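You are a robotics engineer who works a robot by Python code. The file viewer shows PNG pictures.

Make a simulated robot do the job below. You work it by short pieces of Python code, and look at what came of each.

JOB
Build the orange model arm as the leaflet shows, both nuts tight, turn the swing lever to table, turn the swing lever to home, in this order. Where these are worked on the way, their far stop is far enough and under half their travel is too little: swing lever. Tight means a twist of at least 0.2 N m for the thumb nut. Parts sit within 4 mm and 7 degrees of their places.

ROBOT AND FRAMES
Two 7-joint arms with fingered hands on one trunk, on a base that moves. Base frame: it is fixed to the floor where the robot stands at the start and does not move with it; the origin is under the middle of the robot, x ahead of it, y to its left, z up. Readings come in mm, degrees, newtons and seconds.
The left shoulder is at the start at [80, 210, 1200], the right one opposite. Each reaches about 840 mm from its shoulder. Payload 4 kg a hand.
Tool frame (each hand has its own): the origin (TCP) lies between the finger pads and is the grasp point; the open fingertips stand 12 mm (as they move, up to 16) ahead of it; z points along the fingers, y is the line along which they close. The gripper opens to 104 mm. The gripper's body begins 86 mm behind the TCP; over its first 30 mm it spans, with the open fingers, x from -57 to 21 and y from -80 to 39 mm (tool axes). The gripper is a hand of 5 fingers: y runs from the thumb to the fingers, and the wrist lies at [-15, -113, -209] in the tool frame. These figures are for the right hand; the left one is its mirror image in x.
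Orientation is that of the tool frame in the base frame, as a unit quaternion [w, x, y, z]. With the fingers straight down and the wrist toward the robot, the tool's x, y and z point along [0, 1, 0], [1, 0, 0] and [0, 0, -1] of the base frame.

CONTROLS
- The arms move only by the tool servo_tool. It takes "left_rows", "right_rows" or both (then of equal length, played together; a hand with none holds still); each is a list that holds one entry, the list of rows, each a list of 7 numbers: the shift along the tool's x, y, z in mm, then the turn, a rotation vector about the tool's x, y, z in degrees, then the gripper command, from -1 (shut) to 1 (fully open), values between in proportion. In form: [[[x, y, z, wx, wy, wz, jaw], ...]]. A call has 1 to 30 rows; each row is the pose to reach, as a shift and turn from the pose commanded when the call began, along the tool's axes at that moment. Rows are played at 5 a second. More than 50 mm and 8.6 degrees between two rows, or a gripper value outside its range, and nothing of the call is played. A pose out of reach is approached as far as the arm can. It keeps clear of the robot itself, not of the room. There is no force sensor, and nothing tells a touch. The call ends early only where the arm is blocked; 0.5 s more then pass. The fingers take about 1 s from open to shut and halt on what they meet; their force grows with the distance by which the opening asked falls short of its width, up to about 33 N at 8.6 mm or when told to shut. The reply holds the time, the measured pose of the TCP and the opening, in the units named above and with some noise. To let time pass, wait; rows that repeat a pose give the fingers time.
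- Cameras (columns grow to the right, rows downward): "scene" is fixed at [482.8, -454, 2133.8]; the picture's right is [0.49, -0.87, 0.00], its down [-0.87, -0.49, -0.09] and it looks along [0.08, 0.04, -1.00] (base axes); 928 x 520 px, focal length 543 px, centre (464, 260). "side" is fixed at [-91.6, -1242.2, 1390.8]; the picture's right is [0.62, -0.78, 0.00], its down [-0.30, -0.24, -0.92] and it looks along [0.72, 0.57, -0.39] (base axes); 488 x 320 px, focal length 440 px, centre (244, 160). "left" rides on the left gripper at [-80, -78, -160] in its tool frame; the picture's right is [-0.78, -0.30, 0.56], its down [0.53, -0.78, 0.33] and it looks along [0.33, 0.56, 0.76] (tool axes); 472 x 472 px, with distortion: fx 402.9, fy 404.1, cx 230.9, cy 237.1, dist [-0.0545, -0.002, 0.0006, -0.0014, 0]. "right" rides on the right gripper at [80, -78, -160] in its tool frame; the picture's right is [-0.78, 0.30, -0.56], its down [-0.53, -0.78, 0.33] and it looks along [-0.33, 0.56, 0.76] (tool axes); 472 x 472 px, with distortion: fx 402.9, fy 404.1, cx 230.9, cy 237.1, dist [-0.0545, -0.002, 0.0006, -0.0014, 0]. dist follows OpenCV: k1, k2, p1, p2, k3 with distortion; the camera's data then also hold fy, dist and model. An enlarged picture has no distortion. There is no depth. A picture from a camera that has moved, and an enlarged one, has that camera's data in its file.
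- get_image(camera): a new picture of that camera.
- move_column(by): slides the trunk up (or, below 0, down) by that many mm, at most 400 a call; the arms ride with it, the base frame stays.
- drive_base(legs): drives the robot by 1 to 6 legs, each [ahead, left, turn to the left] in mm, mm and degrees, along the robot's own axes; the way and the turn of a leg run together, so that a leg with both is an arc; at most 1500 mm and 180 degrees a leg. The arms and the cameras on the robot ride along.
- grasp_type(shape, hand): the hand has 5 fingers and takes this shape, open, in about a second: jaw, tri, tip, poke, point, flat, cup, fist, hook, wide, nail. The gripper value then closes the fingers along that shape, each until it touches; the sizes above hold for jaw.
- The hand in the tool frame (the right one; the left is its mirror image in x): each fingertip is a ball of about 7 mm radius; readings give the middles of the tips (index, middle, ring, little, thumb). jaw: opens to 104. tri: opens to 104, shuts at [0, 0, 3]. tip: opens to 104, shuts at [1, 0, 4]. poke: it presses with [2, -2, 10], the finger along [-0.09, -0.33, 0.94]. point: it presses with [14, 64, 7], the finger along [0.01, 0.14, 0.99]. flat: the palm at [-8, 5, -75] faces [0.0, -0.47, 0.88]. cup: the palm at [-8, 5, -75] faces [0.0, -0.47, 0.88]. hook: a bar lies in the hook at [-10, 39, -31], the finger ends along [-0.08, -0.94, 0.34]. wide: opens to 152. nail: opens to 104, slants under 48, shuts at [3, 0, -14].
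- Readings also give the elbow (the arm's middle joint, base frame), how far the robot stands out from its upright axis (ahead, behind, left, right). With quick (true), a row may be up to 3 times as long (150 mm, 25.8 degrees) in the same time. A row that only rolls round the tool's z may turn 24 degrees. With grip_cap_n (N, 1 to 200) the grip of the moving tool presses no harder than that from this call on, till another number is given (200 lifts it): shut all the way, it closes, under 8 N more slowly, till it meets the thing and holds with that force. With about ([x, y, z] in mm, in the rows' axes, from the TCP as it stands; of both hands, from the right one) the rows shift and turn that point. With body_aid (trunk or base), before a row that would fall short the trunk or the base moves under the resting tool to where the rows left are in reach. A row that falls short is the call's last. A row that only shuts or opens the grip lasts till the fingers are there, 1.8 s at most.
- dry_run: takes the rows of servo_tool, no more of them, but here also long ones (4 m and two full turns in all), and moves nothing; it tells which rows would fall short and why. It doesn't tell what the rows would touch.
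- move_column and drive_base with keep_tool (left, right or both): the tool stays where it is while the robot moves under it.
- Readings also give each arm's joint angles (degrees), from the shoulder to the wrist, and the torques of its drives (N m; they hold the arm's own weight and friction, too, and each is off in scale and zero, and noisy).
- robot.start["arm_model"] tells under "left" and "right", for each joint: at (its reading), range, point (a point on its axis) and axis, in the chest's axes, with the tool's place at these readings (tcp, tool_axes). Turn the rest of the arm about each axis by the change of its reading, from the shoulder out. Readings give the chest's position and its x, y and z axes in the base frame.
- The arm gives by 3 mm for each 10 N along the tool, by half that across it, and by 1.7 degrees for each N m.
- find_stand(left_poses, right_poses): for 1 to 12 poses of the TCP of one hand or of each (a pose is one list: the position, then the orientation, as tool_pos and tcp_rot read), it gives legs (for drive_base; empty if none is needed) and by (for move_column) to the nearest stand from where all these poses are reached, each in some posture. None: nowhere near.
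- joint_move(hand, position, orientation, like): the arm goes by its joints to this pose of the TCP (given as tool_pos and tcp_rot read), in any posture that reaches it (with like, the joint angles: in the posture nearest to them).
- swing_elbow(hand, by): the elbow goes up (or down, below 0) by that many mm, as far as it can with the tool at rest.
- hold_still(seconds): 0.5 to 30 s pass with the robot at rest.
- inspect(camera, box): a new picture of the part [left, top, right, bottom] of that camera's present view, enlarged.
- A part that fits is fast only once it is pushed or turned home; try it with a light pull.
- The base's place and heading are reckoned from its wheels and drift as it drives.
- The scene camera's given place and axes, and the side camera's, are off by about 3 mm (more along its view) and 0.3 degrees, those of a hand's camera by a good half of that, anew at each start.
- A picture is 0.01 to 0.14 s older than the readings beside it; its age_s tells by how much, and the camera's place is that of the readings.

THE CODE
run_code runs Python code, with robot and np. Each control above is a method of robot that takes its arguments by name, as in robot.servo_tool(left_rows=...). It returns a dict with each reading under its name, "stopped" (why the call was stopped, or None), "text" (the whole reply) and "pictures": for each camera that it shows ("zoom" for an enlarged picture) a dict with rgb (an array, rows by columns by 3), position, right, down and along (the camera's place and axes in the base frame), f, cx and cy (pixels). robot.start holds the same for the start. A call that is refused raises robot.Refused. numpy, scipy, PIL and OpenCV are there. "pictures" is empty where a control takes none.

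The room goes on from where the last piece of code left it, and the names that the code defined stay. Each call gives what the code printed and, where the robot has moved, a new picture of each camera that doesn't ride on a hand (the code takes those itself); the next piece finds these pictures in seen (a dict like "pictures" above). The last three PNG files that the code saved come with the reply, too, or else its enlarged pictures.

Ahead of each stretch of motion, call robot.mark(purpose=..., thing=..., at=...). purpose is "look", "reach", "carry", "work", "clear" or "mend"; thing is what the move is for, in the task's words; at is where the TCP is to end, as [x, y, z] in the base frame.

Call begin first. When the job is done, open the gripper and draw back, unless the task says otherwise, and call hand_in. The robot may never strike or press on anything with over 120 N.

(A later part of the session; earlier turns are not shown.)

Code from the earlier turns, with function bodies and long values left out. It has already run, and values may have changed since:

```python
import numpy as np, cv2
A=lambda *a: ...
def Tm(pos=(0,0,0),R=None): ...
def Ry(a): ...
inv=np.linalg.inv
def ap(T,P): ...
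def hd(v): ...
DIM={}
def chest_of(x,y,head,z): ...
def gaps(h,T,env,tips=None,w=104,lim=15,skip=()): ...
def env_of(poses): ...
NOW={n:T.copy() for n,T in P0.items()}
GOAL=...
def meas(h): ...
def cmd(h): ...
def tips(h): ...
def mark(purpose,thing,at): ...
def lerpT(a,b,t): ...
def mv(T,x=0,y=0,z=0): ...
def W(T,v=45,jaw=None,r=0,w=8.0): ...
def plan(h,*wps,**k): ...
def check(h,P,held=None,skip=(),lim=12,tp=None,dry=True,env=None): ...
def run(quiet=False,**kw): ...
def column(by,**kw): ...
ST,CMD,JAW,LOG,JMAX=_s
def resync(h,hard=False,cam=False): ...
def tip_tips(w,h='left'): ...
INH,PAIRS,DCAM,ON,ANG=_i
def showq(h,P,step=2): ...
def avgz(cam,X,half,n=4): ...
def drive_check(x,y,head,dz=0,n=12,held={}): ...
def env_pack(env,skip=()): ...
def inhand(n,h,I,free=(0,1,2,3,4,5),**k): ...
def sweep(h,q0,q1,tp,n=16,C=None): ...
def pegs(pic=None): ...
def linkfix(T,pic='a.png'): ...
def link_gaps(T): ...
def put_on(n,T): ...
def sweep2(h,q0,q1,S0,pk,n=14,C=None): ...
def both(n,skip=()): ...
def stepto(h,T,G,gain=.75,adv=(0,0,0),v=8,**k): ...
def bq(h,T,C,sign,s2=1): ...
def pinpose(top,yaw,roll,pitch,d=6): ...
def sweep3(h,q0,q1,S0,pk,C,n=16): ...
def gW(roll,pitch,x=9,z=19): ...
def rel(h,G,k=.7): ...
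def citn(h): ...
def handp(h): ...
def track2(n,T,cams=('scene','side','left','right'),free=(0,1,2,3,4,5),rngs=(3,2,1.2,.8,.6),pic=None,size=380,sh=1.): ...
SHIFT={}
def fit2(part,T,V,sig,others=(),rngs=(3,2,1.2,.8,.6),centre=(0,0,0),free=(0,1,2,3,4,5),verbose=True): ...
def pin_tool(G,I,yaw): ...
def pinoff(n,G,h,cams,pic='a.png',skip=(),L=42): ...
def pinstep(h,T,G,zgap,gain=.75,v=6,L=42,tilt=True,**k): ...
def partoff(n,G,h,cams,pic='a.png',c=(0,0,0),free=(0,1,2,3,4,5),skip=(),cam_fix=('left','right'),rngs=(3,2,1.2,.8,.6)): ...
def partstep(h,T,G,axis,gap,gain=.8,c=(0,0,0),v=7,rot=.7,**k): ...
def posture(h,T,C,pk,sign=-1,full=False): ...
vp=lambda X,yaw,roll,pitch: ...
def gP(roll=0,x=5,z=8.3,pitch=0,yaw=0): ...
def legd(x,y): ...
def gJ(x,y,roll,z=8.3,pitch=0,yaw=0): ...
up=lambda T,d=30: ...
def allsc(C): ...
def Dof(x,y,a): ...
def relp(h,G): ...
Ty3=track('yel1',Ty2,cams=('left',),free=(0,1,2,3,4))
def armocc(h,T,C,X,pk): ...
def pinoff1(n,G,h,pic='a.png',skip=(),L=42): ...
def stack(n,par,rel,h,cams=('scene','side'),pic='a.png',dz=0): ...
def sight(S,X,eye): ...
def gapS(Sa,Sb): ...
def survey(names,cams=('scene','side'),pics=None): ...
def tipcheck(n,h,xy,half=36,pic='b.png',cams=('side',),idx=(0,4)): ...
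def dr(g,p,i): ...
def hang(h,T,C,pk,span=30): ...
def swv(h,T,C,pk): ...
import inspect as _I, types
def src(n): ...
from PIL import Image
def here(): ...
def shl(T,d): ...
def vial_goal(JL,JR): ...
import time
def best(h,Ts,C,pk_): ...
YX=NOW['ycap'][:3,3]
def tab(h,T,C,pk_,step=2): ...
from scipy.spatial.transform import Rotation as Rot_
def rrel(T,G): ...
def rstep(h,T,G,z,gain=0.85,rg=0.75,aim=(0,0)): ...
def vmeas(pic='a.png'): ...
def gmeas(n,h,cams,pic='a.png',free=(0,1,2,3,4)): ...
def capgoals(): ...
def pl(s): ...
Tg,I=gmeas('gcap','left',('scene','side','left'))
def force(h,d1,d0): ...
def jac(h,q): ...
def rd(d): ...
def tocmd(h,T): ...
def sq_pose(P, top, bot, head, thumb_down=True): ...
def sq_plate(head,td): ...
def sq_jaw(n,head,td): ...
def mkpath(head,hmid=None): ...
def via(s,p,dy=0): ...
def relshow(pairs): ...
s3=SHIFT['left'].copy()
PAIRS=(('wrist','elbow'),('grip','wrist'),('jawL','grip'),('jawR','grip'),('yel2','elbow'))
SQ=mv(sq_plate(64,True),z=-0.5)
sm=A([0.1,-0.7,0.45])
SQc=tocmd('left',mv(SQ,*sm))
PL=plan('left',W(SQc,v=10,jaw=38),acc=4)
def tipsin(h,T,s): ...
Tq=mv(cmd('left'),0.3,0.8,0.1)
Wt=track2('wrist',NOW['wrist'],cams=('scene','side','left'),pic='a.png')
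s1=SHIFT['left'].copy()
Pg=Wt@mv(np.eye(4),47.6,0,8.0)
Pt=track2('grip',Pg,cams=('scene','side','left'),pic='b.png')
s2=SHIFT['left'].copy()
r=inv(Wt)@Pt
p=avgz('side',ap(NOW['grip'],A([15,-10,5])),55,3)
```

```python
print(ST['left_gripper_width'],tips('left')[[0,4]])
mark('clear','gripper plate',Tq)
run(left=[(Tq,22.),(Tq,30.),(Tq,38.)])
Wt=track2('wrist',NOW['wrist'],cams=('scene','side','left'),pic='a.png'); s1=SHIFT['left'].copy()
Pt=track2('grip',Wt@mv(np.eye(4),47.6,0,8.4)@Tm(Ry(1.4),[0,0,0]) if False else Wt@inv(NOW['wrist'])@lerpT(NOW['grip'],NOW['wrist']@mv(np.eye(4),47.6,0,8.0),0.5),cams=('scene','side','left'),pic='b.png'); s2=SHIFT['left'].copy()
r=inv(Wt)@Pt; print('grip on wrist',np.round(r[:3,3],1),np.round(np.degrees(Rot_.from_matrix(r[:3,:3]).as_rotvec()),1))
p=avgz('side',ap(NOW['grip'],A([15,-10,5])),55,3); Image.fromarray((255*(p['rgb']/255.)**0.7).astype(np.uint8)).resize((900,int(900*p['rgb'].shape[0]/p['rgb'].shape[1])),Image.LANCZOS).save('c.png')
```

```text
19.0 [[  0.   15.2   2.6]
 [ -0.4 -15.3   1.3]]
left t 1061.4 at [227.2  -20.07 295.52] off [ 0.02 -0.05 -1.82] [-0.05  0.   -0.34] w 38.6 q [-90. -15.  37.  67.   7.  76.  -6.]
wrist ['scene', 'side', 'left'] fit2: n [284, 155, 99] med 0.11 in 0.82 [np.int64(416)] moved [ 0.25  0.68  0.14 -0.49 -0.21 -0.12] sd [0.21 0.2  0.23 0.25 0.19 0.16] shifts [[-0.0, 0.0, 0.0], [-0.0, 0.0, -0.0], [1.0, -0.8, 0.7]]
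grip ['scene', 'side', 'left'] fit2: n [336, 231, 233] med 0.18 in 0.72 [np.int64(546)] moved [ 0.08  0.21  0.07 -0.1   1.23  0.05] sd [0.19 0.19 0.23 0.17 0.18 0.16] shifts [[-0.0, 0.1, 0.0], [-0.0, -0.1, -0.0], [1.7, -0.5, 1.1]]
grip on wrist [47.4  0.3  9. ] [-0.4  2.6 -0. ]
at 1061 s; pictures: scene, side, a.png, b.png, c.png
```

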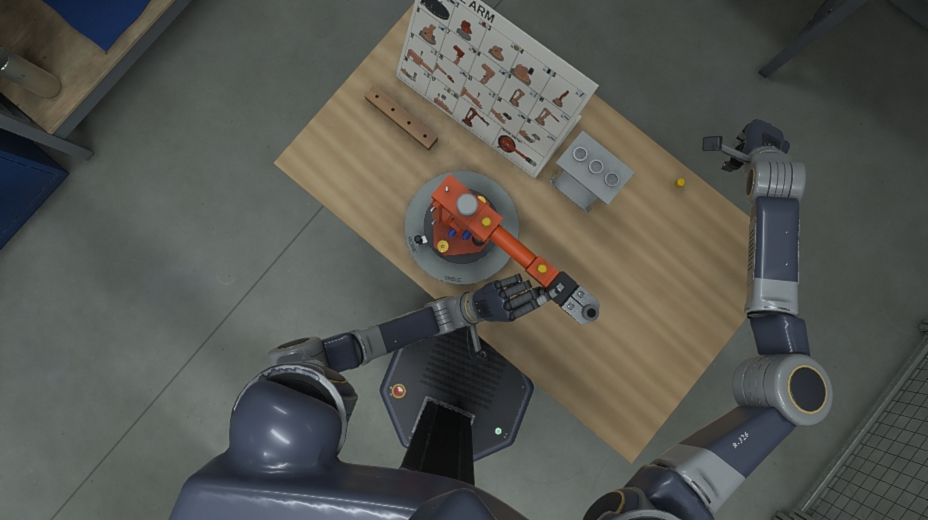

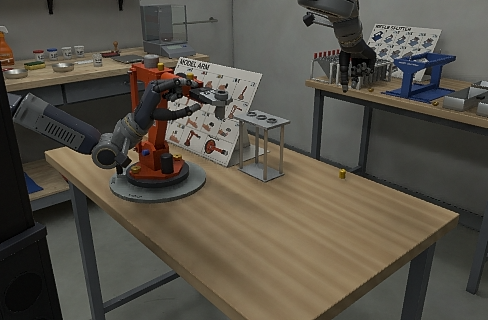

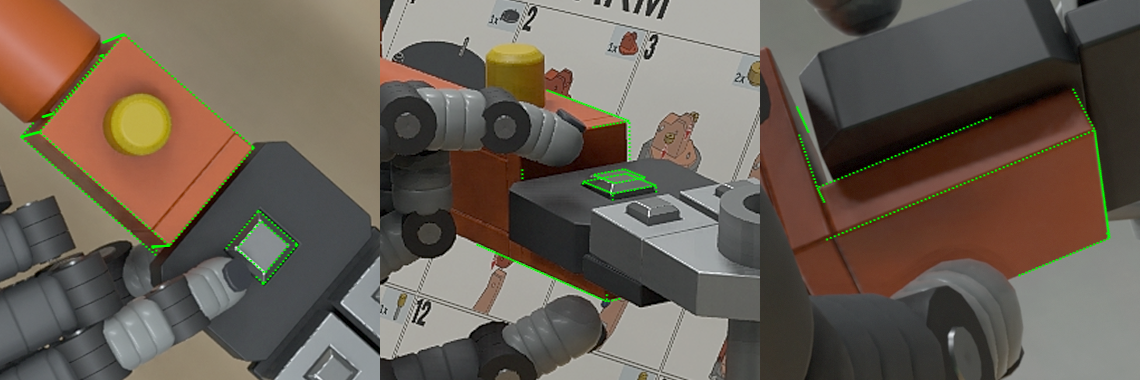

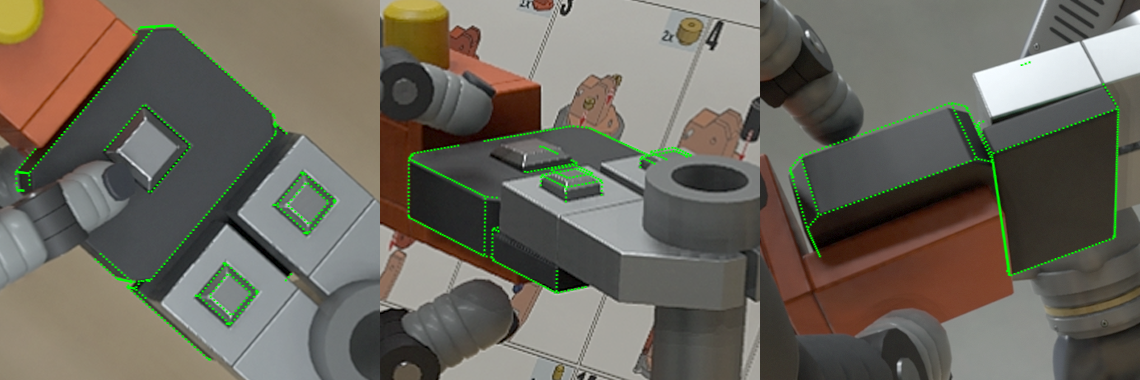

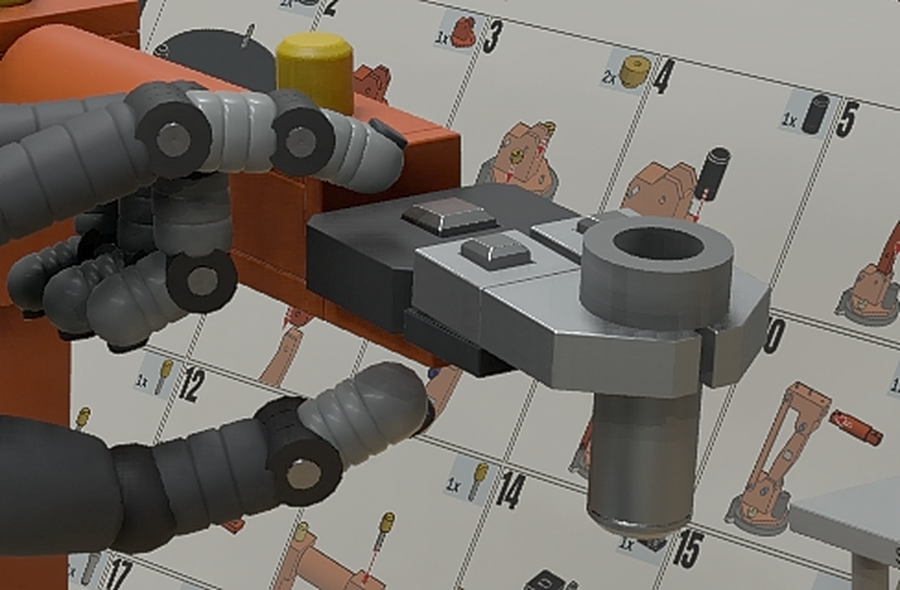

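```python
NOW['wrist']=Wt; NOW['grip']=Pt
def rotM(a): 
    T=np.eye(4); T[:3,:3]=Rot_.from_euler('z',a,degrees=True).as_matrix(); return T
MOVE=[n for n in NOW if n not in('foot','ycap')]
def envrot(a):
    e={k:(rotM(a)@v if k in MOVE else v) for k,v in NOW.items()}; return env_of(e)
print(rd(DIM['turn'])); print(np.round(hd(NOW['turn']),2),np.round(hd(NOW['base']),2))
KX=A([-52,-90.15,66.])
def kp(a,yaw,lean,z=66,dyaw=None):
    T=vp(A([KX[0],KX[1],z]),yaw,0,0)
    ax=A([-KX[1],KX[0],0]); ax/=np.linalg.norm(ax)   # lean outward (hand away from the model)
    R=Rot_.from_rotvec(ax*np.radians(lean)).as_matrix(); c=A([KX[0],KX[1],z])
    T[:3,:3]=R@T[:3,:3]; T[:3,3]=c+R@(T[:3,3]-c)
    return rotM(a)@T
print(np.round(kp(0,-90,15),2))
PKS={a:env_pack(envrot(a)) for a in (0,30,60)}
for yaw in (-110,-90,-70,-50,-30):
  for lean in (10,20):
    g=gaps('left',kp(0,yaw,lean),envrot(0),tips=tip_tips(34,'left'),w=34,lim=30)
    print(yaw,lean,{k:v for k,v in g.items() if k!='turn'})
    for z in (1460,1250):
        C=chest_of(*here(),z); o=[]
        for a in (0,30,60):
            try:
                an,gp,m,Q,E=swv('left',kp(a,yaw,lean),C,PKS[a]); o.append([(int(m[k])) for k in range(len(an)) if an[k] in(0,30,60)])
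            except Exception as e: o.append(None)
        print('      ',z,o)
```

```text
{'R': 88.1, 'z': 36.0, 'zb': 20.7, 'st': 58.2, 'kx': -52.1, 'ky': -90.2, 'kt': 76.4, 'kr': 8.8}
[  0.49  90.49   0.   134.8 ] [  0.13  90.13   0.   116.75]
[[ -0.01   0.99   0.13 -52.45]
 [  0.97  -0.01   0.22 -90.93]
 [  0.22   0.13  -0.97  69.38]
 [  0.     0.     0.     1.  ]]
-110 10 {'base': (15.5, 'tip'), 'nut2': (23.1, 'f0'), 'link': (7.0, 'palm')}
       1460 [[8, 18, 31], [22, 9, 20], [-65, -16, 12]]
       1250 [[-24, -6, 14], [-8, 12, 22], [-65, 6, 20]]
-110 20 {'base': (15.7, 'tip'), 'nut2': (24.4, 'tip'), 'link': (24.0, 'palm')}
       1460 [[9, 19, 26], [-47, -9, 9], [-66, -26, 3]]
       1250 [[-21, -2, 19], [-3, 8, 11], [-66, -11, 12]]
-90 10 {'base': (15.1, 'tip'), 'nut2': (12.9, 'f0'), 'link': (12.1, 'palm')}
       1460 [[13, 24, 36], [-48, -12, 8], [-69, -23, 3]]
       1250 [[-16, 2, 24], [1, 6, 11], [-69, -7, 15]]
-90 20 {'base': (17.1, 'tip'), 'nut2': (15.7, 'f0'), 'link': (23.3, 'f3')}
       1460 [[12, 24, 30], [-42, -29, -2], [-71, -29, -5]]
       1250 [[-14, 6, 23], [-42, -13, 0], [-71, -21, 8]]
-70 10 {'base': (11.0, 'f2'), 'nut2': (8.9, 'f0'), 'A2': (27.7, 'palm'), 'link': (6.5, 'palm')}
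       1460 [[19, 26, 24], [-46, -32, -2], [-65, -19, -3]]
       1250 [[-8, 12, 20], [-46, -13, 1], [-65, -8, 12]]
-70 20 {'base': (18.4, 'f2'), 'nut2': (10.9, 'f0'), 'link': (18.7, 'f3')}
       1460 [[18, 21, 20], [-39, -46, -13], [-60, -19, -11]]
       1250 [[-5, 15, 13], [-39, -34, -11], [-60, -14, 2]]
-50 10 {'base': (12.1, 'f2'), 'nut2': (10.6, 'f0'), 'blue2': (26.7, 'f0'), 'link': (6.5, 'palm')}
       1460 [[28, 4, 12], [-48, -43, -9], [-49, -13, -5]]
       1250 [[1, 13, 11], [-48, -29, -5], [-49, 3, 12]]
-50 20 {'base': (19.8, 'f2'), 'nut2': (12.5, 'f0'), 'link': (19.1, 'f3')}
       1460 [[26, 1, 8], [-39, -56, -21], [-39, -18, -11]]
       1250 [[3, 2, 3], [-39, -49, -20], [-39, -9, 1]]
-30 10 {'base': (9.8, 'f1'), 'nut2': (14.4, 'f0'), 'blue2': (26.2, 'f0'), 'link': (16.7, 'f3')}
       1460 [[-38, -18, 1], [-56, -42, -8], [-34, -9, -1]]
       1250 [[11, -2, 2], [-56, -33, -4], [-34, 9, 14]]
-30 20 {'base': (12.8, 'f0'), 'nut2': (16.9, 'f0'), 'link': (24.1, 'f0')}
       1460 [[-32, -22, -4], [-47, -55, -21], [-32, -13, -5]]
       1250 [[-32, -16, -6], [-47, -52, -20], [-32, -2, 7]]
at 1061 s; pictures: none, as the robot has not moved
```

```python
def kq(a,phi,lean,roll=0,z=66):
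    # phi: heading of tool y relative to the CCW tangent; lean: tool z tipped from straight down toward the turntable centre
    c=A([KX[0],KX[1],z]); rad=A([KX[0],KX[1],0]); rad/=np.linalg.norm(rad); tan=A([-rad[1],rad[0],0])
    y=Rot_.from_euler('z',phi,degrees=True).apply(tan)
    n=A([-y[1],y[0],0]); n=n if n@rad<0 else -n
    zt=n*np.sin(np.radians(lean))+A([0,0,-1.])*np.cos(np.radians(lean))
    R=np.c_[np.cross(y,zt),y,zt]@Rot_.from_euler('x',roll,degrees=True).as_matrix()
    T=np.eye(4); T[:3,:3]=R; T[:3,3]=c-R[:,2]*3.5+R[:,1]*0.5
    return rotM(a)@T
E0=envrot(0); res=[]; t0=time.time()
for h in ('left','right'):
  for phi in (-40,-20,0,20,40,140,160,180,200,220):
    for lean in (10,25,40,55,70):
        g=gaps(h,kq(0,phi,lean),E0,tips=tip_tips(34,h),w=34,lim=30)
        gm=min([v[0] for k,v in g.items() if not(k=='turn' and v[1]=='tip')]+[30])
        if gm<8: continue
        for z in (1460,1350,1250):
            C=chest_of(*here(),z)
            for sg_ in (-1,1):
                ss=[]
                for a in (0,60,30):
                    s=posture(h,kq(a,phi,lean),C,PKS[a],sign=sg_); s=-99 if s is None else s; ss.append(round(float(s)))
                    if s<10: break
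                if min(ss)>=10: res.append((min(ss),h,phi,lean,round(gm),z,sg_,ss))
res.sort(key=lambda r:-r[0]); print(time.time()-t0)
for r in res[:25]: print(r)
print('--high only')
for r in [r for r in res if r[5]==1460][:10]: print(r)
```

```text
7.8719611167907715
(46, 'right', 200, 25, 13, 1350, -1, [46, 60, 59])
(46, 'right', 220, 40, 12, 1250, -1, [48, 49, 46])
(45, 'right', 220, 25, 11, 1250, -1, [45, 51, 51])
(44, 'right', 220, 55, 13, 1250, -1, [45, 46, 44])
(43, 'right', 220, 25, 11, 1460, -1, [43, 51, 51])
(43, 'right', 220, 25, 11, 1350, -1, [43, 51, 51])
(42, 'right', 220, 40, 12, 1350, -1, [42, 58, 60])
(40, 'right', 180, 25, 19, 1350, -1, [40, 54, 54])
(40, 'right', 200, 10, 10, 1460, -1, [40, 40, 40])
(40, 'right', 200, 10, 10, 1350, -1, [40, 40, 40])
(40, 'right', 200, 40, 13, 1350, -1, [40, 51, 46])
(39, 'right', 200, 10, 10, 1250, -1, [39, 40, 40])
(39, 'right', 200, 25, 13, 1460, -1, [39, 62, 59])
(38, 'right', 200, 25, 13, 1250, -1, [38, 48, 50])
(35, 'right', 180, 40, 19, 1350, -1, [35, 40, 46])
(35, 'right', 200, 40, 13, 1250, -1, [35, 40, 46])
(34, 'left', 0, 40, 19, 1460, 1, [35, 36, 34])
(34, 'right', 220, 40, 12, 1460, -1, [41, 34, 60])
(33, 'left', 0, 55, 19, 1460, 1, [34, 33, 40])
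(33, 'right', 220, 55, 13, 1460, 1, [33, 54, 38])
(33, 'right', 220, 55, 13, 1350, -1, [36, 33, 46])
(32, 'right', 160, 25, 19, 1350, -1, [32, 47, 41])
(32, 'right', 200, 55, 13, 1250, -1, [32, 38, 37])
(31, 'left', 40, 10, 9, 1460, -1, [31, 40, 44])
(31, 'left', 140, 10, 8, 1460, -1, [42, 31, 39])
--high only
(43, 'right', 220, 25, 11, 1460, -1, [43, 51, 51])
(40, 'right', 200, 10, 10, 1460, -1, [40, 40, 40])
(39, 'right', 200, 25, 13, 1460, -1, [39, 62, 59])
(34, 'left', 0, 40, 19, 1460, 1, [35, 36, 34])
(34, 'right', 220, 40, 12, 1460, -1, [41, 34, 60])
(33, 'left', 0, 55, 19, 1460, 1, [34, 33, 40])
(33, 'right', 220, 55, 13, 1460, 1, [33, 54, 38])
(31, 'left', 40, 10, 9, 1460, -1, [31, 40, 44])
(31, 'left', 140, 10, 8, 1460, -1, [42, 31, 39])
(31, 'left', 140, 25, 12, 1460, -1, [42, 31, 34])
at 1061 s; pictures: none, as the robot has not moved
```

```python
def hp(p,head,pitch):
    z=A([np.cos(np.radians(head))*np.cos(np.radians(pitch)),np.sin(np.radians(head))*np.cos(np.radians(pitch)),-np.sin(np.radians(pitch))])
    y=A([0,0,1.])-z*z[2]; y/=np.linalg.norm(y); T=np.eye(4); T[:3,:3]=np.c_[np.cross(y,z),y,z]; T[:3,3]=p; return T
L0=cmd('left')
PL=plan('left',W(shl(L0,[0,0,-42]),v=14,jaw=38,r=18),W(hp((110,-115,310),78,6),v=30,r=50),W(hp((-80,-150,345),112,18),v=38,r=60),W(hp((-260,-215,385),142,28),v=38,jaw=50),acc=7)
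check('left',PL,lim=70,tp=lambda w:tip_tips(w,'left')); showq('left',PL,2)
```

```text
left 21 rows; margin 15 end q [ 11. -40.  33. 120.  -0.  15.  21.] gaps {'wrist/f0': (5.3, 0), 'grip/tip': (6.8, 1), 'jawR/tip': (24.3, 0), 'jawL/tip': (24.4, 0), 'tube/f0': (14.8, 0), 'yel1/f2': (23.1, 0), 'A2/palm': (60.3, 0), 'elbow/palm': (47.6, 0), 'blue1/wrist': (66.8, 0), 'vial/tip': (51.0, 0), 'wrist/tip': (5.1, 1), 'tube/tip': (13.9, 1), 'blue1/palm': (64.0, 1), 'yel1/tip': (38.0, 2), 'A2/f3': (67.1, 2), 'elbow/f3': (56.8, 3), 'elbow/f2': (58.8, 4), 'elbow/th': (66.3, 5), 'elbow/tip': (63.3, 6)}
  dry: every row is in reach
   [226. -23. 297.] [-85 -14  35  67   4  76  -5] 22
   [214. -44. 295.] [-74 -17  25  70   2  77  -4] 33
   [181. -73. 298.] [-58 -25  13  77   3  76  -4] 39
   [ 130. -102.  307.] [-40 -36   5  87   3  72  -1] 30
   [  66. -123.  318.] [-25 -45   5  96   1  67   4] 21
   [  -7. -136.  331.] [-10 -50   9 103  -2  61  10] 16
   [ -79. -152.  345.] [  2 -51  14 109  -4  51  16] 15
   [-148. -175.  360.] [  8 -50  21 114  -3  40  20] 16
   [-210. -197.  374.] [ 10 -46  27 118   0  27  21] 20
   [-247. -210.  382.] [ 10 -42  32 119   2  18  19] 24
   [-260. -215.  385.] [ 11 -40  33 120   0  15  21] 26
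at 1061 s; pictures: scene, side
```

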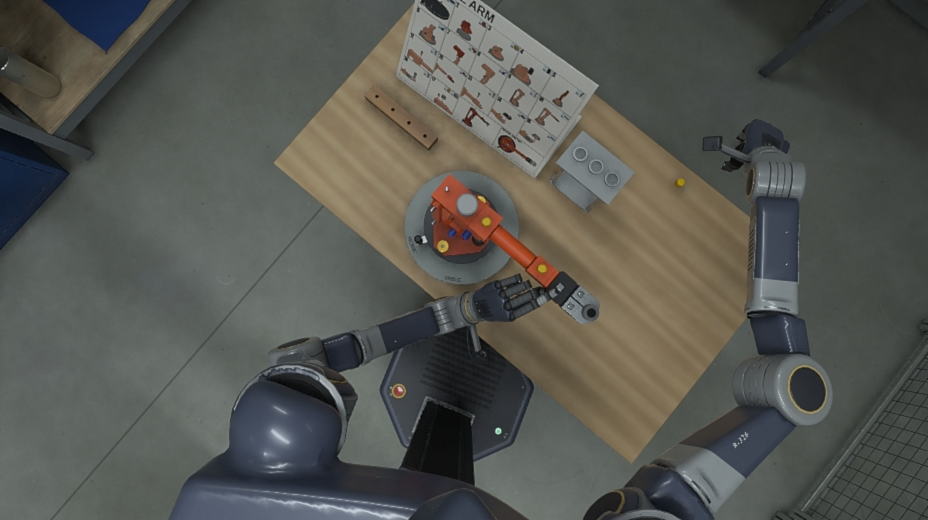

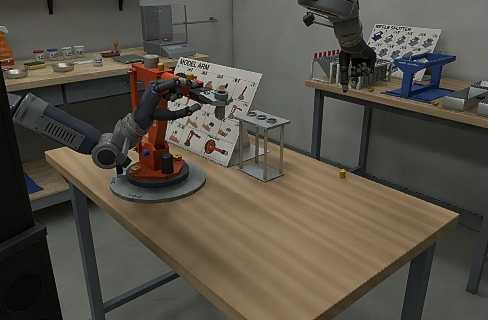

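```python
LP_=hp((-220,-200,378),135,26)
PL=plan('left',W(shl(L0,[0,0,-42]),v=14,jaw=38,r=18),W(hp((110,-115,310),78,6),v=30,r=50),W(hp((-70,-148,343),110,17),v=38,r=60),W(LP_,v=38,jaw=50),acc=7)
check('left',PL,lim=5,tp=lambda w:tip_tips(w,'left'))
mark('clear','gripper plate',LP_)
run(left=PL)
DCAM.clear(); resync('left',hard=True); resync('right',hard=True)
print(np.round(cmd('right')[:3,3],1),ST['right_joint angles'])
for n in ('jawL','jawR','vial'): NOW[n]=track2(n,NOW[n],cams=('scene','side'),free=(0,1,2,3,4,5) if n!='vial' else (0,1,2,3,4))
relshow(PAIRS)
drive_check(*here(),dz=-210)
```

```text
left 20 rows; margin 15 end q [ 12. -44.  29. 119.  -5.  24.  25.] gaps {'wrist/tip': (4.9, 1)}
  dry: every row is in reach
left t 1066.4 at [-218.94 -201.06  377.02] off [ 1.06 -1.06 -0.98] [ 0.22  0.09 -0.23] w 48.0 q [-24. -62.  31. 118.  61.  43. -28.]
Traceback (most recent call last):
  File "code414", line 6, in <module>
    DCAM.clear(); resync('left',hard=True); resync('right',hard=True)
                  ~~~~~~^^^^^^^^^^^^^^^^^^
TypeError: 'tuple' object does not support item assignment
at 1066 s; pictures: scene, side
```

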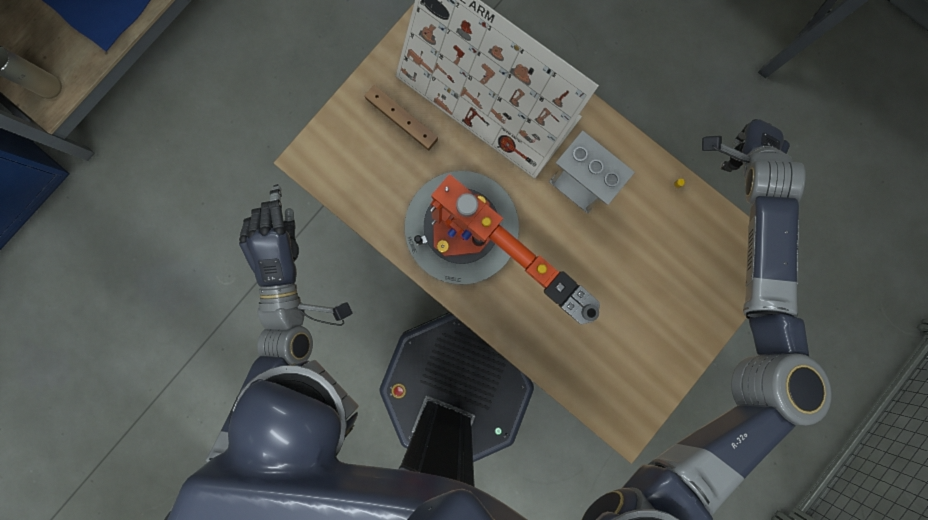

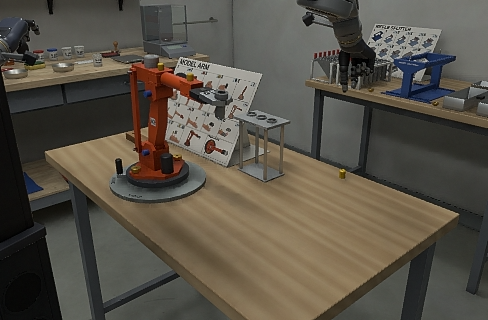

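```python
mine=set('PAIRS E0 MOVE rd via best tab force pl LG AM G I hp kp kq PKS ENV ref src here shl jac rotM envrot rrel rstep vmeas gmeas capgoals tocmd relshow tipsin sq_pose sq_plate sq_jaw mkpath vial_goal C0 C6 C7 CC D7 S7 GX YX KX Y2 GG HG GV HVV HVG PKG PRE YV YG LP_ LWAIT RPRE GC0 GC1 SQ SQ0 T0 T1 T2 T3 L0 R0 E2 E3 E_ P1 P2 PL PR G2 JR2 JL2 S T C F P Q E a b d g h i j k m n p q r s x y z e o out res names ps ims acc box'.split())
import dis
for nme,f in list(globals().items()):
    if isinstance(f,types.FunctionType) and nme not in mine:
        def gl(co):
            s={i.argval for i in dis.get_instructions(co) if i.opname=='LOAD_GLOBAL'}
            for c in co.co_consts:
                if isinstance(c,types.CodeType): s|=gl(c)
            return s
        u=gl(f.__code__)&mine
        if u: print(nme,f.__code__.co_filename,u)
dis.dis(resync)
```

```text
LOAD_GLOBAL             29 (len + NULL)
                LOAD_DEREF               9 (L)
                CALL                     1
                LOAD_CONST              11 (1)
                BINARY_OP               10 (-)
                LOAD_FAST                4 (i)
                BINARY_OP               10 (-)
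                BINARY_OP                5 (*)
                BINARY_OP                0 (+)
                BINARY_OP                5 (*)
                LIST_APPEND              2
                JUMP_BACKWARD          118 (to L8)
       L11:     END_FOR
                POP_TOP
       L12:     SWAP                     3
                STORE_FAST               5 (p)
                STORE_FAST               4 (i)
                STORE_DEREF             11 (sg)

  79            LOAD_FAST                8 (E)
                LOAD_FAST                9 (L)
                LOAD_FAST               11 (sg)
                BUILD_TUPLE              3
                LOAD_CONST              13 (<code object res at 0x5577313064b0, file "<string>", line 79>)
                MAKE_FUNCTION
                SET_FUNCTION_ATTRIBUTE   8 (closure)
                STORE_FAST               6 (res)

  81            LOAD_DEREF               8 (E)
                PUSH_NULL
                LOAD_GLOBAL             35 (least_squares + NULL)
                LOAD_FAST                6 (res)
                LOAD_GLOBAL             12 (np)
                LOAD_ATTR               37 (zeros + NULL|self)
                LOAD_CONST              14 (6)
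                CALL                     1
                LOAD_CONST              15 ('soft_l1')
                LOAD_CONST              16 (('loss',))
                CALL_KW                  3
                LOAD_ATTR               38 (x)
                CALL                     1
                STORE_FAST_LOAD_FAST   119 (e, e)
                LOAD_GLOBAL             16 (CMD)
                LOAD_FAST                0 (h)
                BINARY_SUBSCR
                BINARY_OP                4 (@)
                LOAD_GLOBAL             16 (CMD)
                LOAD_FAST                0 (h)
                STORE_SUBSCR

  82            LOAD_GLOBAL              0 (PAIRS)
                LOAD_FAST                0 (h)
                BINARY_SUBSCR
                GET_ITER
       L13:     FOR_ITER                13 (to L14)
                STORE_FAST_LOAD_FAST    87 (p, e)
                LOAD_FAST                5 (p)
                LOAD_CONST               2 (0)
                BINARY_SUBSCR
                BINARY_OP                4 (@)
                LOAD_FAST                5 (p)
                LOAD_CONST               2 (0)
                STORE_SUBSCR
                JUMP_BACKWARD           15 (to L13)
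       L14:     END_FOR
                POP_TOP
                RETURN_CONST             6 (None)

  --   L15:     SWAP                     2
                POP_TOP

  78            SWAP                     3
                STORE_FAST               5 (p)
                STORE_FAST               4 (i)
                RERAISE                  0
ExceptionTable:
  L7 to L12 -> L15 [3]

Disassembly of <code object <lambda> at 0x7f4a5dcf98f0, file "<string>", line 77>:
  --           COPY_FREE_VARS           1

  77           RESUME                   0
               LOAD_GLOBAL              1 (Tm + NULL)
               LOAD_DEREF               1 (c)
               CALL                     1
               LOAD_GLOBAL              3 (dT + NULL)
               LOAD_FAST                0 (x)
               CALL                     1
               BINARY_OP                4 (@)
               LOAD_GLOBAL              1 (Tm + NULL)
               LOAD_DEREF               1 (c)
               UNARY_NEGATIVE
               CALL                     1
               BINARY_OP                4 (@)
               RETURN_VALUE

Disassembly of <code object res at 0x5577313064b0, file "<string>", line 79>:
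  --           COPY_FREE_VARS           3

  79           RESUME                   0

  80           LOAD_DEREF               4 (E)
               PUSH_NULL
               LOAD_FAST                0 (x)
               CALL                     1
               STORE_FAST               1 (e)
               LOAD_GLOBAL              0 (np)
               LOAD_ATTR                3 (concatenate + NULL|self)
               LOAD_GLOBAL              5 (zip + NULL)
               LOAD_DEREF               5 (L)
               LOAD_DEREF               6 (sg)
               CALL                     2
               GET_ITER
               LOAD_FAST_AND_CLEAR      2 (p)
               LOAD_FAST_AND_CLEAR      3 (s)
               SWAP                     3
       L1:     BUILD_LIST               0
               SWAP                     2
               GET_ITER
       L2:     FOR_ITER               105 (to L3)
               UNPACK_SEQUENCE          2
               STORE_FAST_STORE_FAST   35 (p, s)
               LOAD_GLOBAL              0 (np)
               LOAD_ATTR                6 (r_)
               LOAD_FAST_LOAD_FAST     18 (e, p)
               LOAD_CONST               1 (0)
               BINARY_SUBSCR
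               BINARY_OP                4 (@)
               LOAD_CONST               0 (None)
               LOAD_CONST               2 (3)
               BUILD_SLICE              2
               LOAD_CONST               2 (3)
               BUILD_TUPLE              2
               BINARY_SUBSCR
               LOAD_FAST                2 (p)
               LOAD_CONST               3 (1)
               BINARY_SUBSCR
               LOAD_CONST               0 (None)
               LOAD_CONST               2 (3)
               BUILD_SLICE              2
               LOAD_CONST               2 (3)
               BUILD_TUPLE              2
               BINARY_SUBSCR
               BINARY_OP               10 (-)
               LOAD_FAST                3 (s)
               BINARY_OP               11 (/)
               LOAD_GLOBAL              9 (rv + NULL)
               LOAD_FAST_LOAD_FAST     18 (e, p)
               LOAD_CONST               1 (0)
               BINARY_SUBSCR
               BINARY_OP                4 (@)
               LOAD_CONST               0 (None)
               LOAD_CONST               2 (3)
               BUILD_SLICE              2
               LOAD_CONST               0 (None)
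               LOAD_CONST               2 (3)
               BUILD_SLICE              2
               BUILD_TUPLE              2
               BINARY_SUBSCR
               LOAD_FAST                2 (p)
               LOAD_CONST               3 (1)
               BINARY_SUBSCR
               LOAD_CONST               0 (None)
               LOAD_CONST               2 (3)
               BUILD_SLICE              2
               LOAD_CONST               0 (None)
               LOAD_CONST               2 (3)
               BUILD_SLICE              2
               BUILD_TUPLE              2
               BINARY_SUBSCR
               LOAD_ATTR               10 (T)
               BINARY_OP                4 (@)
               CALL                     1
               LOAD_CONST               4 (0.22)
               BINARY_OP               11 (/)
               BUILD_TUPLE              2
               BINARY_SUBSCR
               LIST_APPEND              2
               JUMP_BACKWARD          107 (to L2)
       L3:     END_FOR
               POP_TOP
       L4:     SWAP                     3
               STORE_FAST               3 (s)
               STORE_FAST               2 (p)
               CALL                     1
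               RETURN_VALUE

  --   L5:     SWAP                     2
               POP_TOP

  80           SWAP                     3
               STORE_FAST               3 (s)
               STORE_FAST               2 (p)
               RERAISE                  0
ExceptionTable:
  L1 to L4 -> L5 [5]
at 1066 s; pictures: none, as the robot has not moved
```

```python
RELP=PAIRS if isinstance(PAIRS,tuple) else RELP
PAIRS={'left':[],'right':[]}
for nme,f in list(globals().items()):
    if isinstance(f,types.FunctionType) and nme not in mine and nme!='gl':
        u=gl(f.__code__)&mine
        if u: print(nme,f.__code__.co_filename,u)
DCAM.clear(); resync('left',hard=True); resync('right',hard=True)
print(np.round(cmd('right')[:3,3],1),ST['right_joint angles'])
for n in ('jawL','jawR','vial'): NOW[n]=track2(n,NOW[n],cams=('scene','side'),free=(0,1,2,3,4,5) if n!='vial' else (0,1,2,3,4))
relshow(RELP)
drive_check(*here(),dz=-210)
```

```text
dr code327 {'h'}
resync <string> {'PAIRS'}
shift_cmd <string> {'PAIRS'}
stroke2 code67 {'jac'}
jmove <string> {'PAIRS'}
dr_ code138 {'best'}
occl code168 {'C'}
linkfix code206 {'h'}
link_gaps code210 {'h'}
[331.2 406.2 269.1] [28.1, 74.3, -86.1, 38.6, 61.4, -45.9, 26.5]
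jawL ['scene', 'side'] fit2: n [154, 102] med 0.13 in 0.82 [np.int64(196)] moved [ 0.05  0.79  0.15 -0.13 -0.18  0.48] sd [0.22 0.21 0.25 0.57 0.32 0.35] shifts [[0.1, 0.1, 0.0], [-0.1, -0.1, -0.0]]
jawR ['scene', 'side'] fit2: n [177, 174] med 0.10 in 0.82 [np.int64(277)] moved [ 0.06  0.7   0.18 -0.16 -0.17  0.17] sd [0.22 0.2  0.24 0.36 0.26 0.22] shifts [[0.1, 0.2, 0.0], [-0.1, -0.2, -0.0]]
vial ['scene', 'side'] fit2: n [152, 214] med 0.08 in 0.82 [np.int64(293)] moved [0.19 0.8  0.11 0.06 0.09] sd [0.24 0.22 0.23 0.28 0.31] shifts [[0.1, 0.2, 0.0], [-0.1, -0.2, -0.0]]
wrist on elbow [143.6  -0.7  22.2] [-0.5  0.9 -1.4]
grip on wrist [47.4  0.3  9. ] [-0.4  2.6 -0. ]
jawL on grip [34.5 14.   7.7] [1.  3.5 0.7]
jawR on grip [ 34.6 -13.7   6.8] [1.1 3.2 0.2]
yel2 on elbow [16.4 -0.1 74. ] [-0.4 -0.9  0. ]
left ends at [-219. -201.  167.]
right ends at [331. 406.  59.]
{('right', 'table'): (48, 15), ('right', 'stab'): (32, 15), ('right', 'ycap'): (24, 15)}
at 1066 s; pictures: 5159_zoom.png, 5161_zoom.png, 5163_zoom.png
```

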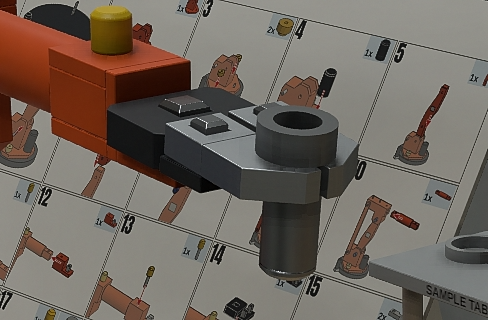

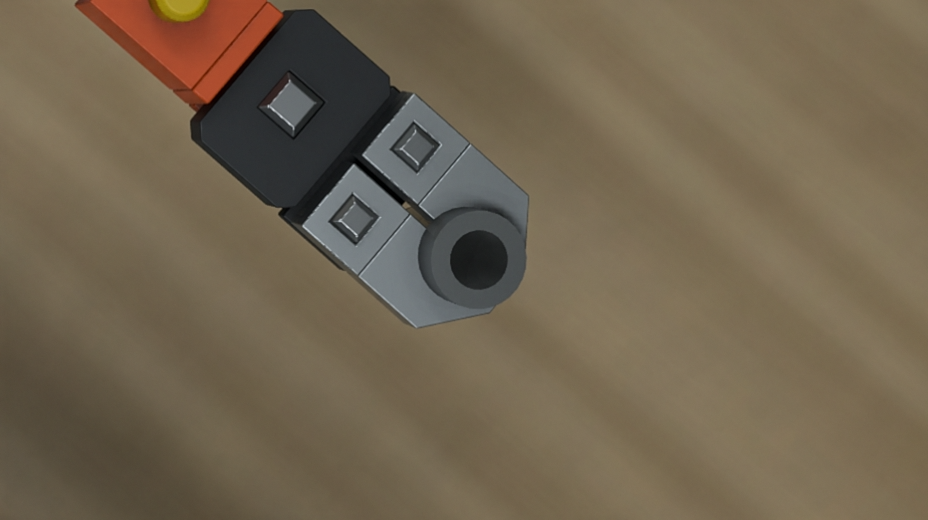

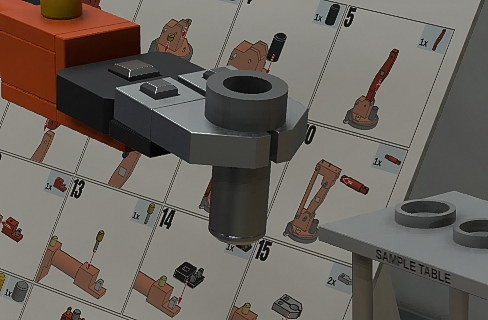

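```python
rx,ry,rh=ST['robot x, y, heading']; e_=A(ST['left_elbow'])-A([rx,ry,0]); e_=Rot_.from_euler('z',-rh,degrees=True).apply(e_); print('left elbow in robot frame',np.round(e_))
assert e_[1]>170
PKY=vp((YX[0],YX[1],15.5),10,0,0)
mark('reach','yellow cap',PKY)
column(-210)
DCAM.clear(); resync('left',hard=True); resync('right',hard=True)
Ty=track2('ycap',NOW['ycap'],cams=('scene','side','right'),free=(0,1),pic='a.png'); sy=SHIFT['right'].copy()
print('ycap in tool',np.round(ap(inv(handp('right'))@mv(Ty,*sy),A([0,0,15.5])),2),tips('right')[[0,4]])
```

```text
left elbow in robot frame [-171.  316. 1336.]
column None [223.0, -560.6, 1250.2]
ycap ['scene', 'side', 'right'] fit2: n [14, 113, 124] med 0.13 in 0.88 [np.int64(208)] moved [-0.11  0.22] sd [0.27 0.27] shifts [[0.0, 0.0, 0.0], [-0.1, 0.1, 0.2], [0.9, -2.3, 0.2]]
ycap in tool [-0.8   3.12 44.97] [[ -0.6  23.8   3.7]
 [ -1.  -25.2   2.8]]
at 1070 s; pictures: scene, side, a.png
```

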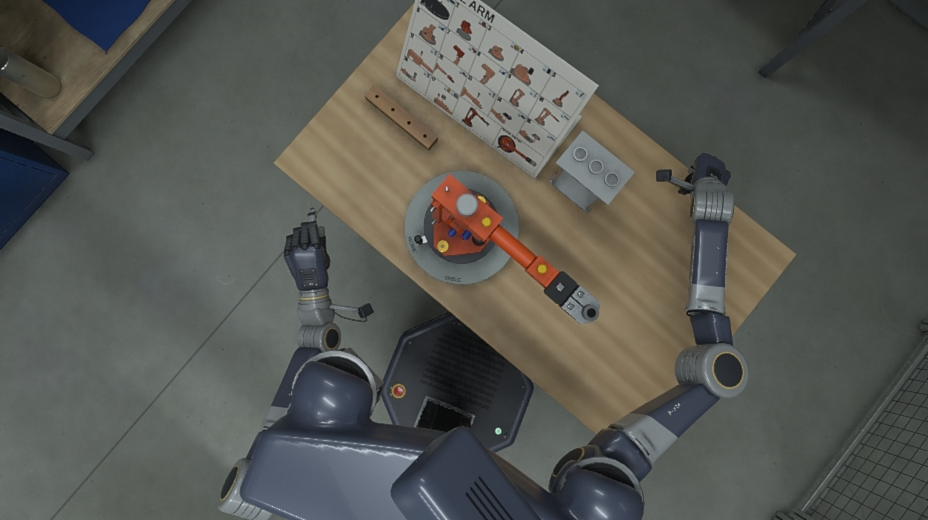

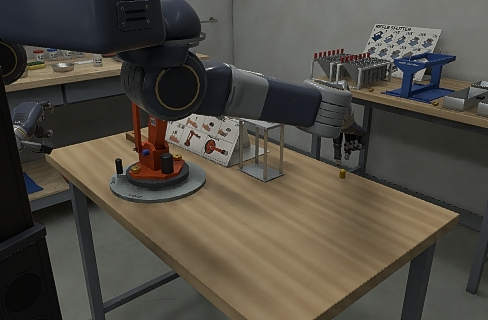

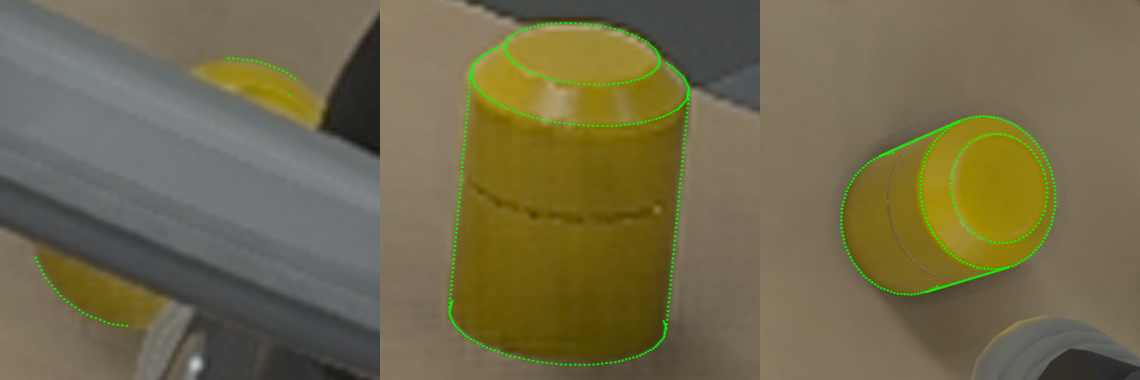

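```python
NOW['ycap']=Ty
TRy=shl(cmd('right'),[-0.3,3.5,41.3])
PR=plan('right',W(TRy,v=14,jaw=29),acc=5)
check('right',PR,lim=14,tp=lambda w:tip_tips(w,'right'))
mark('reach','yellow cap',TRy)
run(right=PR)
Ty=track2('ycap',NOW['ycap'],cams=('side','right'),free=(0,1),pic='a.png'); sy=SHIFT['right'].copy()
print('ycap in tool',np.round(ap(inv(handp('right'))@mv(Ty,*sy),A([0,0,15.5])),2),tips('right')[[0,4]])
envN={k:v for k,v in NOW.items() if k!='ycap'}; capgoals(); pk0=env_pack(env_of(envN)); CH=chest_of(*here(),1460)
for y in (20,35,50,65,80):
    T=vp(ap(GOAL['ycap'],A([0,0,13.5])),y,0,0)
    print(y,gaps('right',T,env_of(envN),tips=tip_tips(28,'right'),w=28,lim=25))
    try:
        an,gp,m,Q,E=swv('right',T,CH,pk0); print('    ',[(int(an[k]),int(gp[k]),int(m[k])) for k in range(len(an)) if an[k] in(0,20,40,60,80)])
    except Exception as e: print(e)
```

```text
right 6 rows; margin 28 end q [ 24.  71. -86.  30.  63. -40.  22.] gaps {'ycap/tip': (2.8, 3), 'table/tip': (8.3, 5)}
  dry: every row is in reach
right t 1071.2 at [331.21 407.61  18.9 ] off [ 0.95 -0.82  0.01] [-0.  0.  0.] w 30.3 q [ 25.  70. -86.  31.  62. -40.  23.]
ycap ['side', 'right'] fit2: n [72, 121] med 0.17 in 0.82 [np.int64(143)] moved [-0.24 -0.29] sd [0.39 0.56] shifts [[-0.0, 0.1, 0.2], [0.8, -2.1, 0.2]]
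ycap in tool [0.15 0.69 3.4 ] [[ -0.4  22.3   4.2]
 [  0.3 -21.9   3.4]]
20 {'elbow': (6.1, 'tip'), 'link': (15.1, 'tip'), 'gcap': (14.5, 'f2')}
     [(0, 82, 20), (20, 33, 16), (40, 62, 16), (60, 113, 19), (80, 120, 25)]
35 {'elbow': (6.0, 'tip'), 'link': (15.5, 'tip'), 'gcap': (11.9, 'tip')}
     [(0, 72, 25), (20, 27, 22), (40, 57, 23), (60, 111, 27), (80, 120, 34)]
50 {'elbow': (5.9, 'tip'), 'link': (16.8, 'tip'), 'gcap': (4.8, 'th')}
     [(0, 61, 28), (20, 18, 27), (40, 57, 30), (60, 112, 35), (80, 120, 44)]
65 {'elbow': (5.9, 'tip'), 'link': (19.1, 'tip'), 'gcap': (-2.3, 'th')}
     [(0, 47, 29), (20, 20, 31), (40, 59, 36), (60, 115, 43), (80, 120, 46)]
80 {'elbow': (5.9, 'tip'), 'link': (20.4, 'tip'), 'gcap': (-6.7, 'th')}
     [(0, 42, 28), (20, 25, 32), (40, 64, 39), (60, 119, 49), (80, 120, 46)]
at 1071 s; pictures: scene, side, a.png
```

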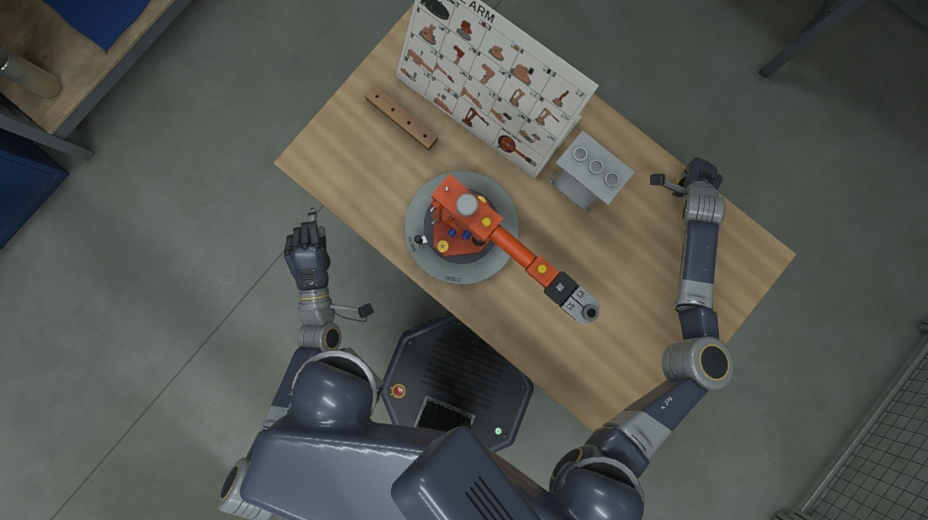

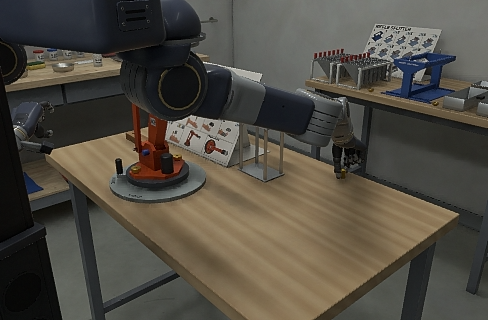

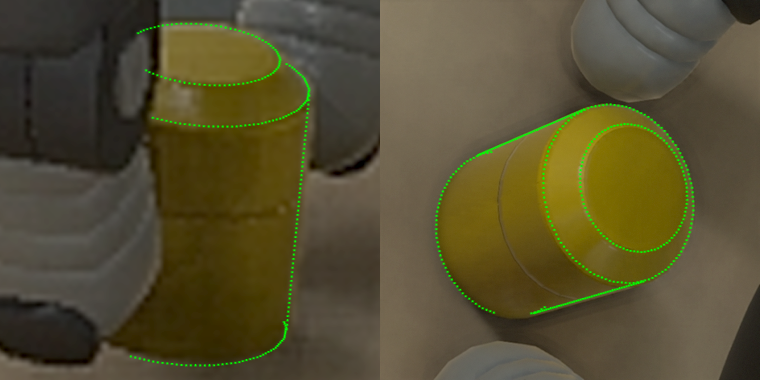

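```python
Tq=shl(cmd('right'),[0,0.6,0])
mark('reach','yellow cap',Tq)
run(right=[(Tq,22.),(Tq,0.),(Tq,0.),(Tq,0.)],grip_cap_n=17)
Ty2=track2('ycap',Ty,cams=('side','right'),free=(0,1,2,3,4),pic='a.png'); sy=SHIFT['right'].copy()
INH['ycap']=inv(handp('right'))@mv(Ty2,*sy); print(np.round(INH['ycap'],2),tips('right')[[0,4]])
assert 6<ST['right_gripper_width']<18 and np.linalg.norm(INH['ycap'][:2,3])<3.5
NOW.pop('ycap')
mark('carry','yellow cap',mv(cmd('right'),z=210))
column(210)
DCAM.clear(); resync('left',hard=True); resync('right',hard=True)
Ty3=track2('ycap',meas('right')@INH['ycap'],cams=('scene','side','right'),free=(0,1,2,3,4),pic='b.png'); sy=SHIFT['right'].copy()
I=inv(handp('right'))@mv(Ty3,*sy); print(np.round(I,2),ST['right_gripper_width'])
```

```text
right t 1073.0 at [330.12 409.64  19.3 ] off [-0.04  0.62  0.41] [-0.  0. -0.] w 18.1 q [ 24.  70. -85.  30.  62. -40.  23.]
ycap ['side', 'right'] fit2: n [66, 80] med 0.07 in 0.86 [np.int64(119)] moved [ 0.61 -1.34  1.28 -2.24 -0.49] sd [0.62 0.88 0.53 0.88 0.57] shifts [[0.0, 0.0, 0.0], [-0.4, -0.4, -0.2]]
[[ 0.    1.    0.   -0.01]
 [ 1.   -0.    0.04 -1.29]
 [ 0.04  0.   -1.   18.21]
 [ 0.    0.    0.    1.  ]] [[  1.5  13.    2.6]
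 [ -0.5 -13.7   2.1]]
Traceback (most recent call last):
  File "code419", line 6, in <module>
    assert 6<ST['right_gripper_width']<18 and np.linalg.norm(INH['ycap'][:2,3])<3.5
           ^^^^^^^^^^^^^^^^^^^^^^^^^^^^^^^^^^^^^^^^^^^^^^^^^^^^^^^^^^^^^^^^^^^^^^^^
AssertionError
at 1073 s; pictures: scene, side, a.png
```

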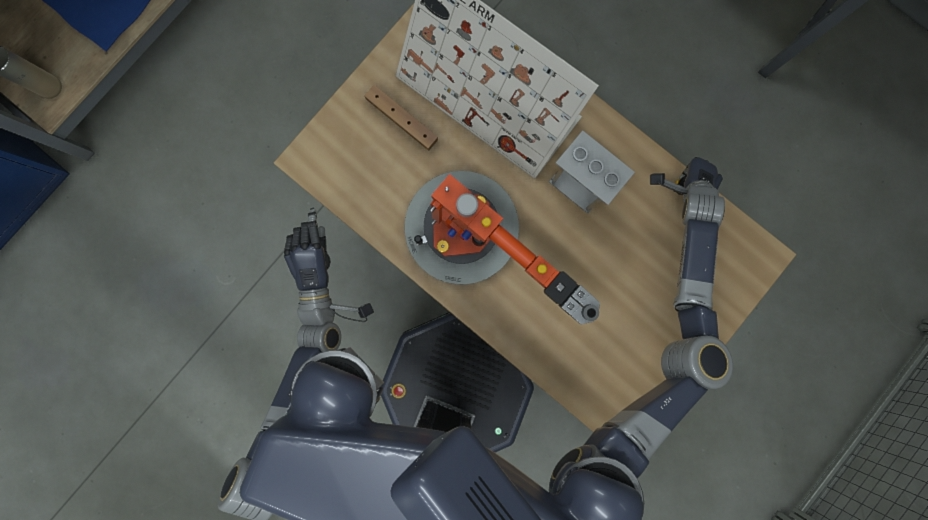

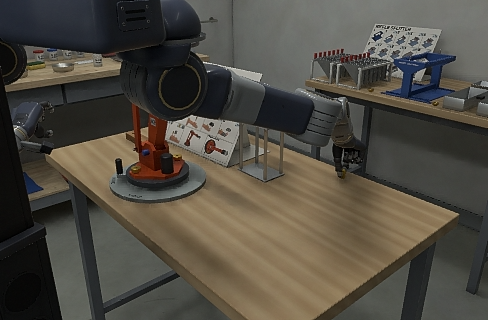

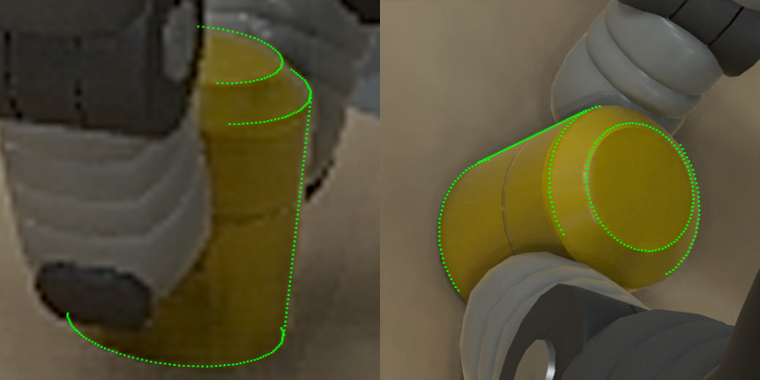

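```python
NOW.pop('ycap')
mark('carry','yellow cap',mv(cmd('right'),z=210))
column(210)
DCAM.clear(); resync('left',hard=True); resync('right',hard=True)
Ty3=track2('ycap',meas('right')@INH['ycap'],cams=('scene','side','right'),free=(0,1,2,3,4),pic='b.png'); sy=SHIFT['right'].copy()
I=inv(handp('right'))@mv(Ty3,*sy); print(np.round(I,2),ST['right_gripper_width'],tips('right')[[0,4]])
```

```text
column None [223.0, -560.5, 1459.9]
ycap ['side', 'right'] fit2: n [62, 85] med 0.08 in 0.87 [np.int64(124)] moved [-0.73 -0.58  1.48  0.88 -0.54] sd [0.63 0.88 0.38 0.97 0.58] shifts [[-0.0, -0.0, -0.0], [-0.0, -0.0, 0.2]]
[[-0.    1.    0.01 -0.  ]
 [ 1.    0.    0.03 -1.28]
 [ 0.03  0.01 -1.   18.07]
 [ 0.    0.    0.    1.  ]] 18.1 [[  1.5  13.    2.6]
 [ -0.5 -13.7   2.1]]
at 1076 s; pictures: scene, side, b.png
```

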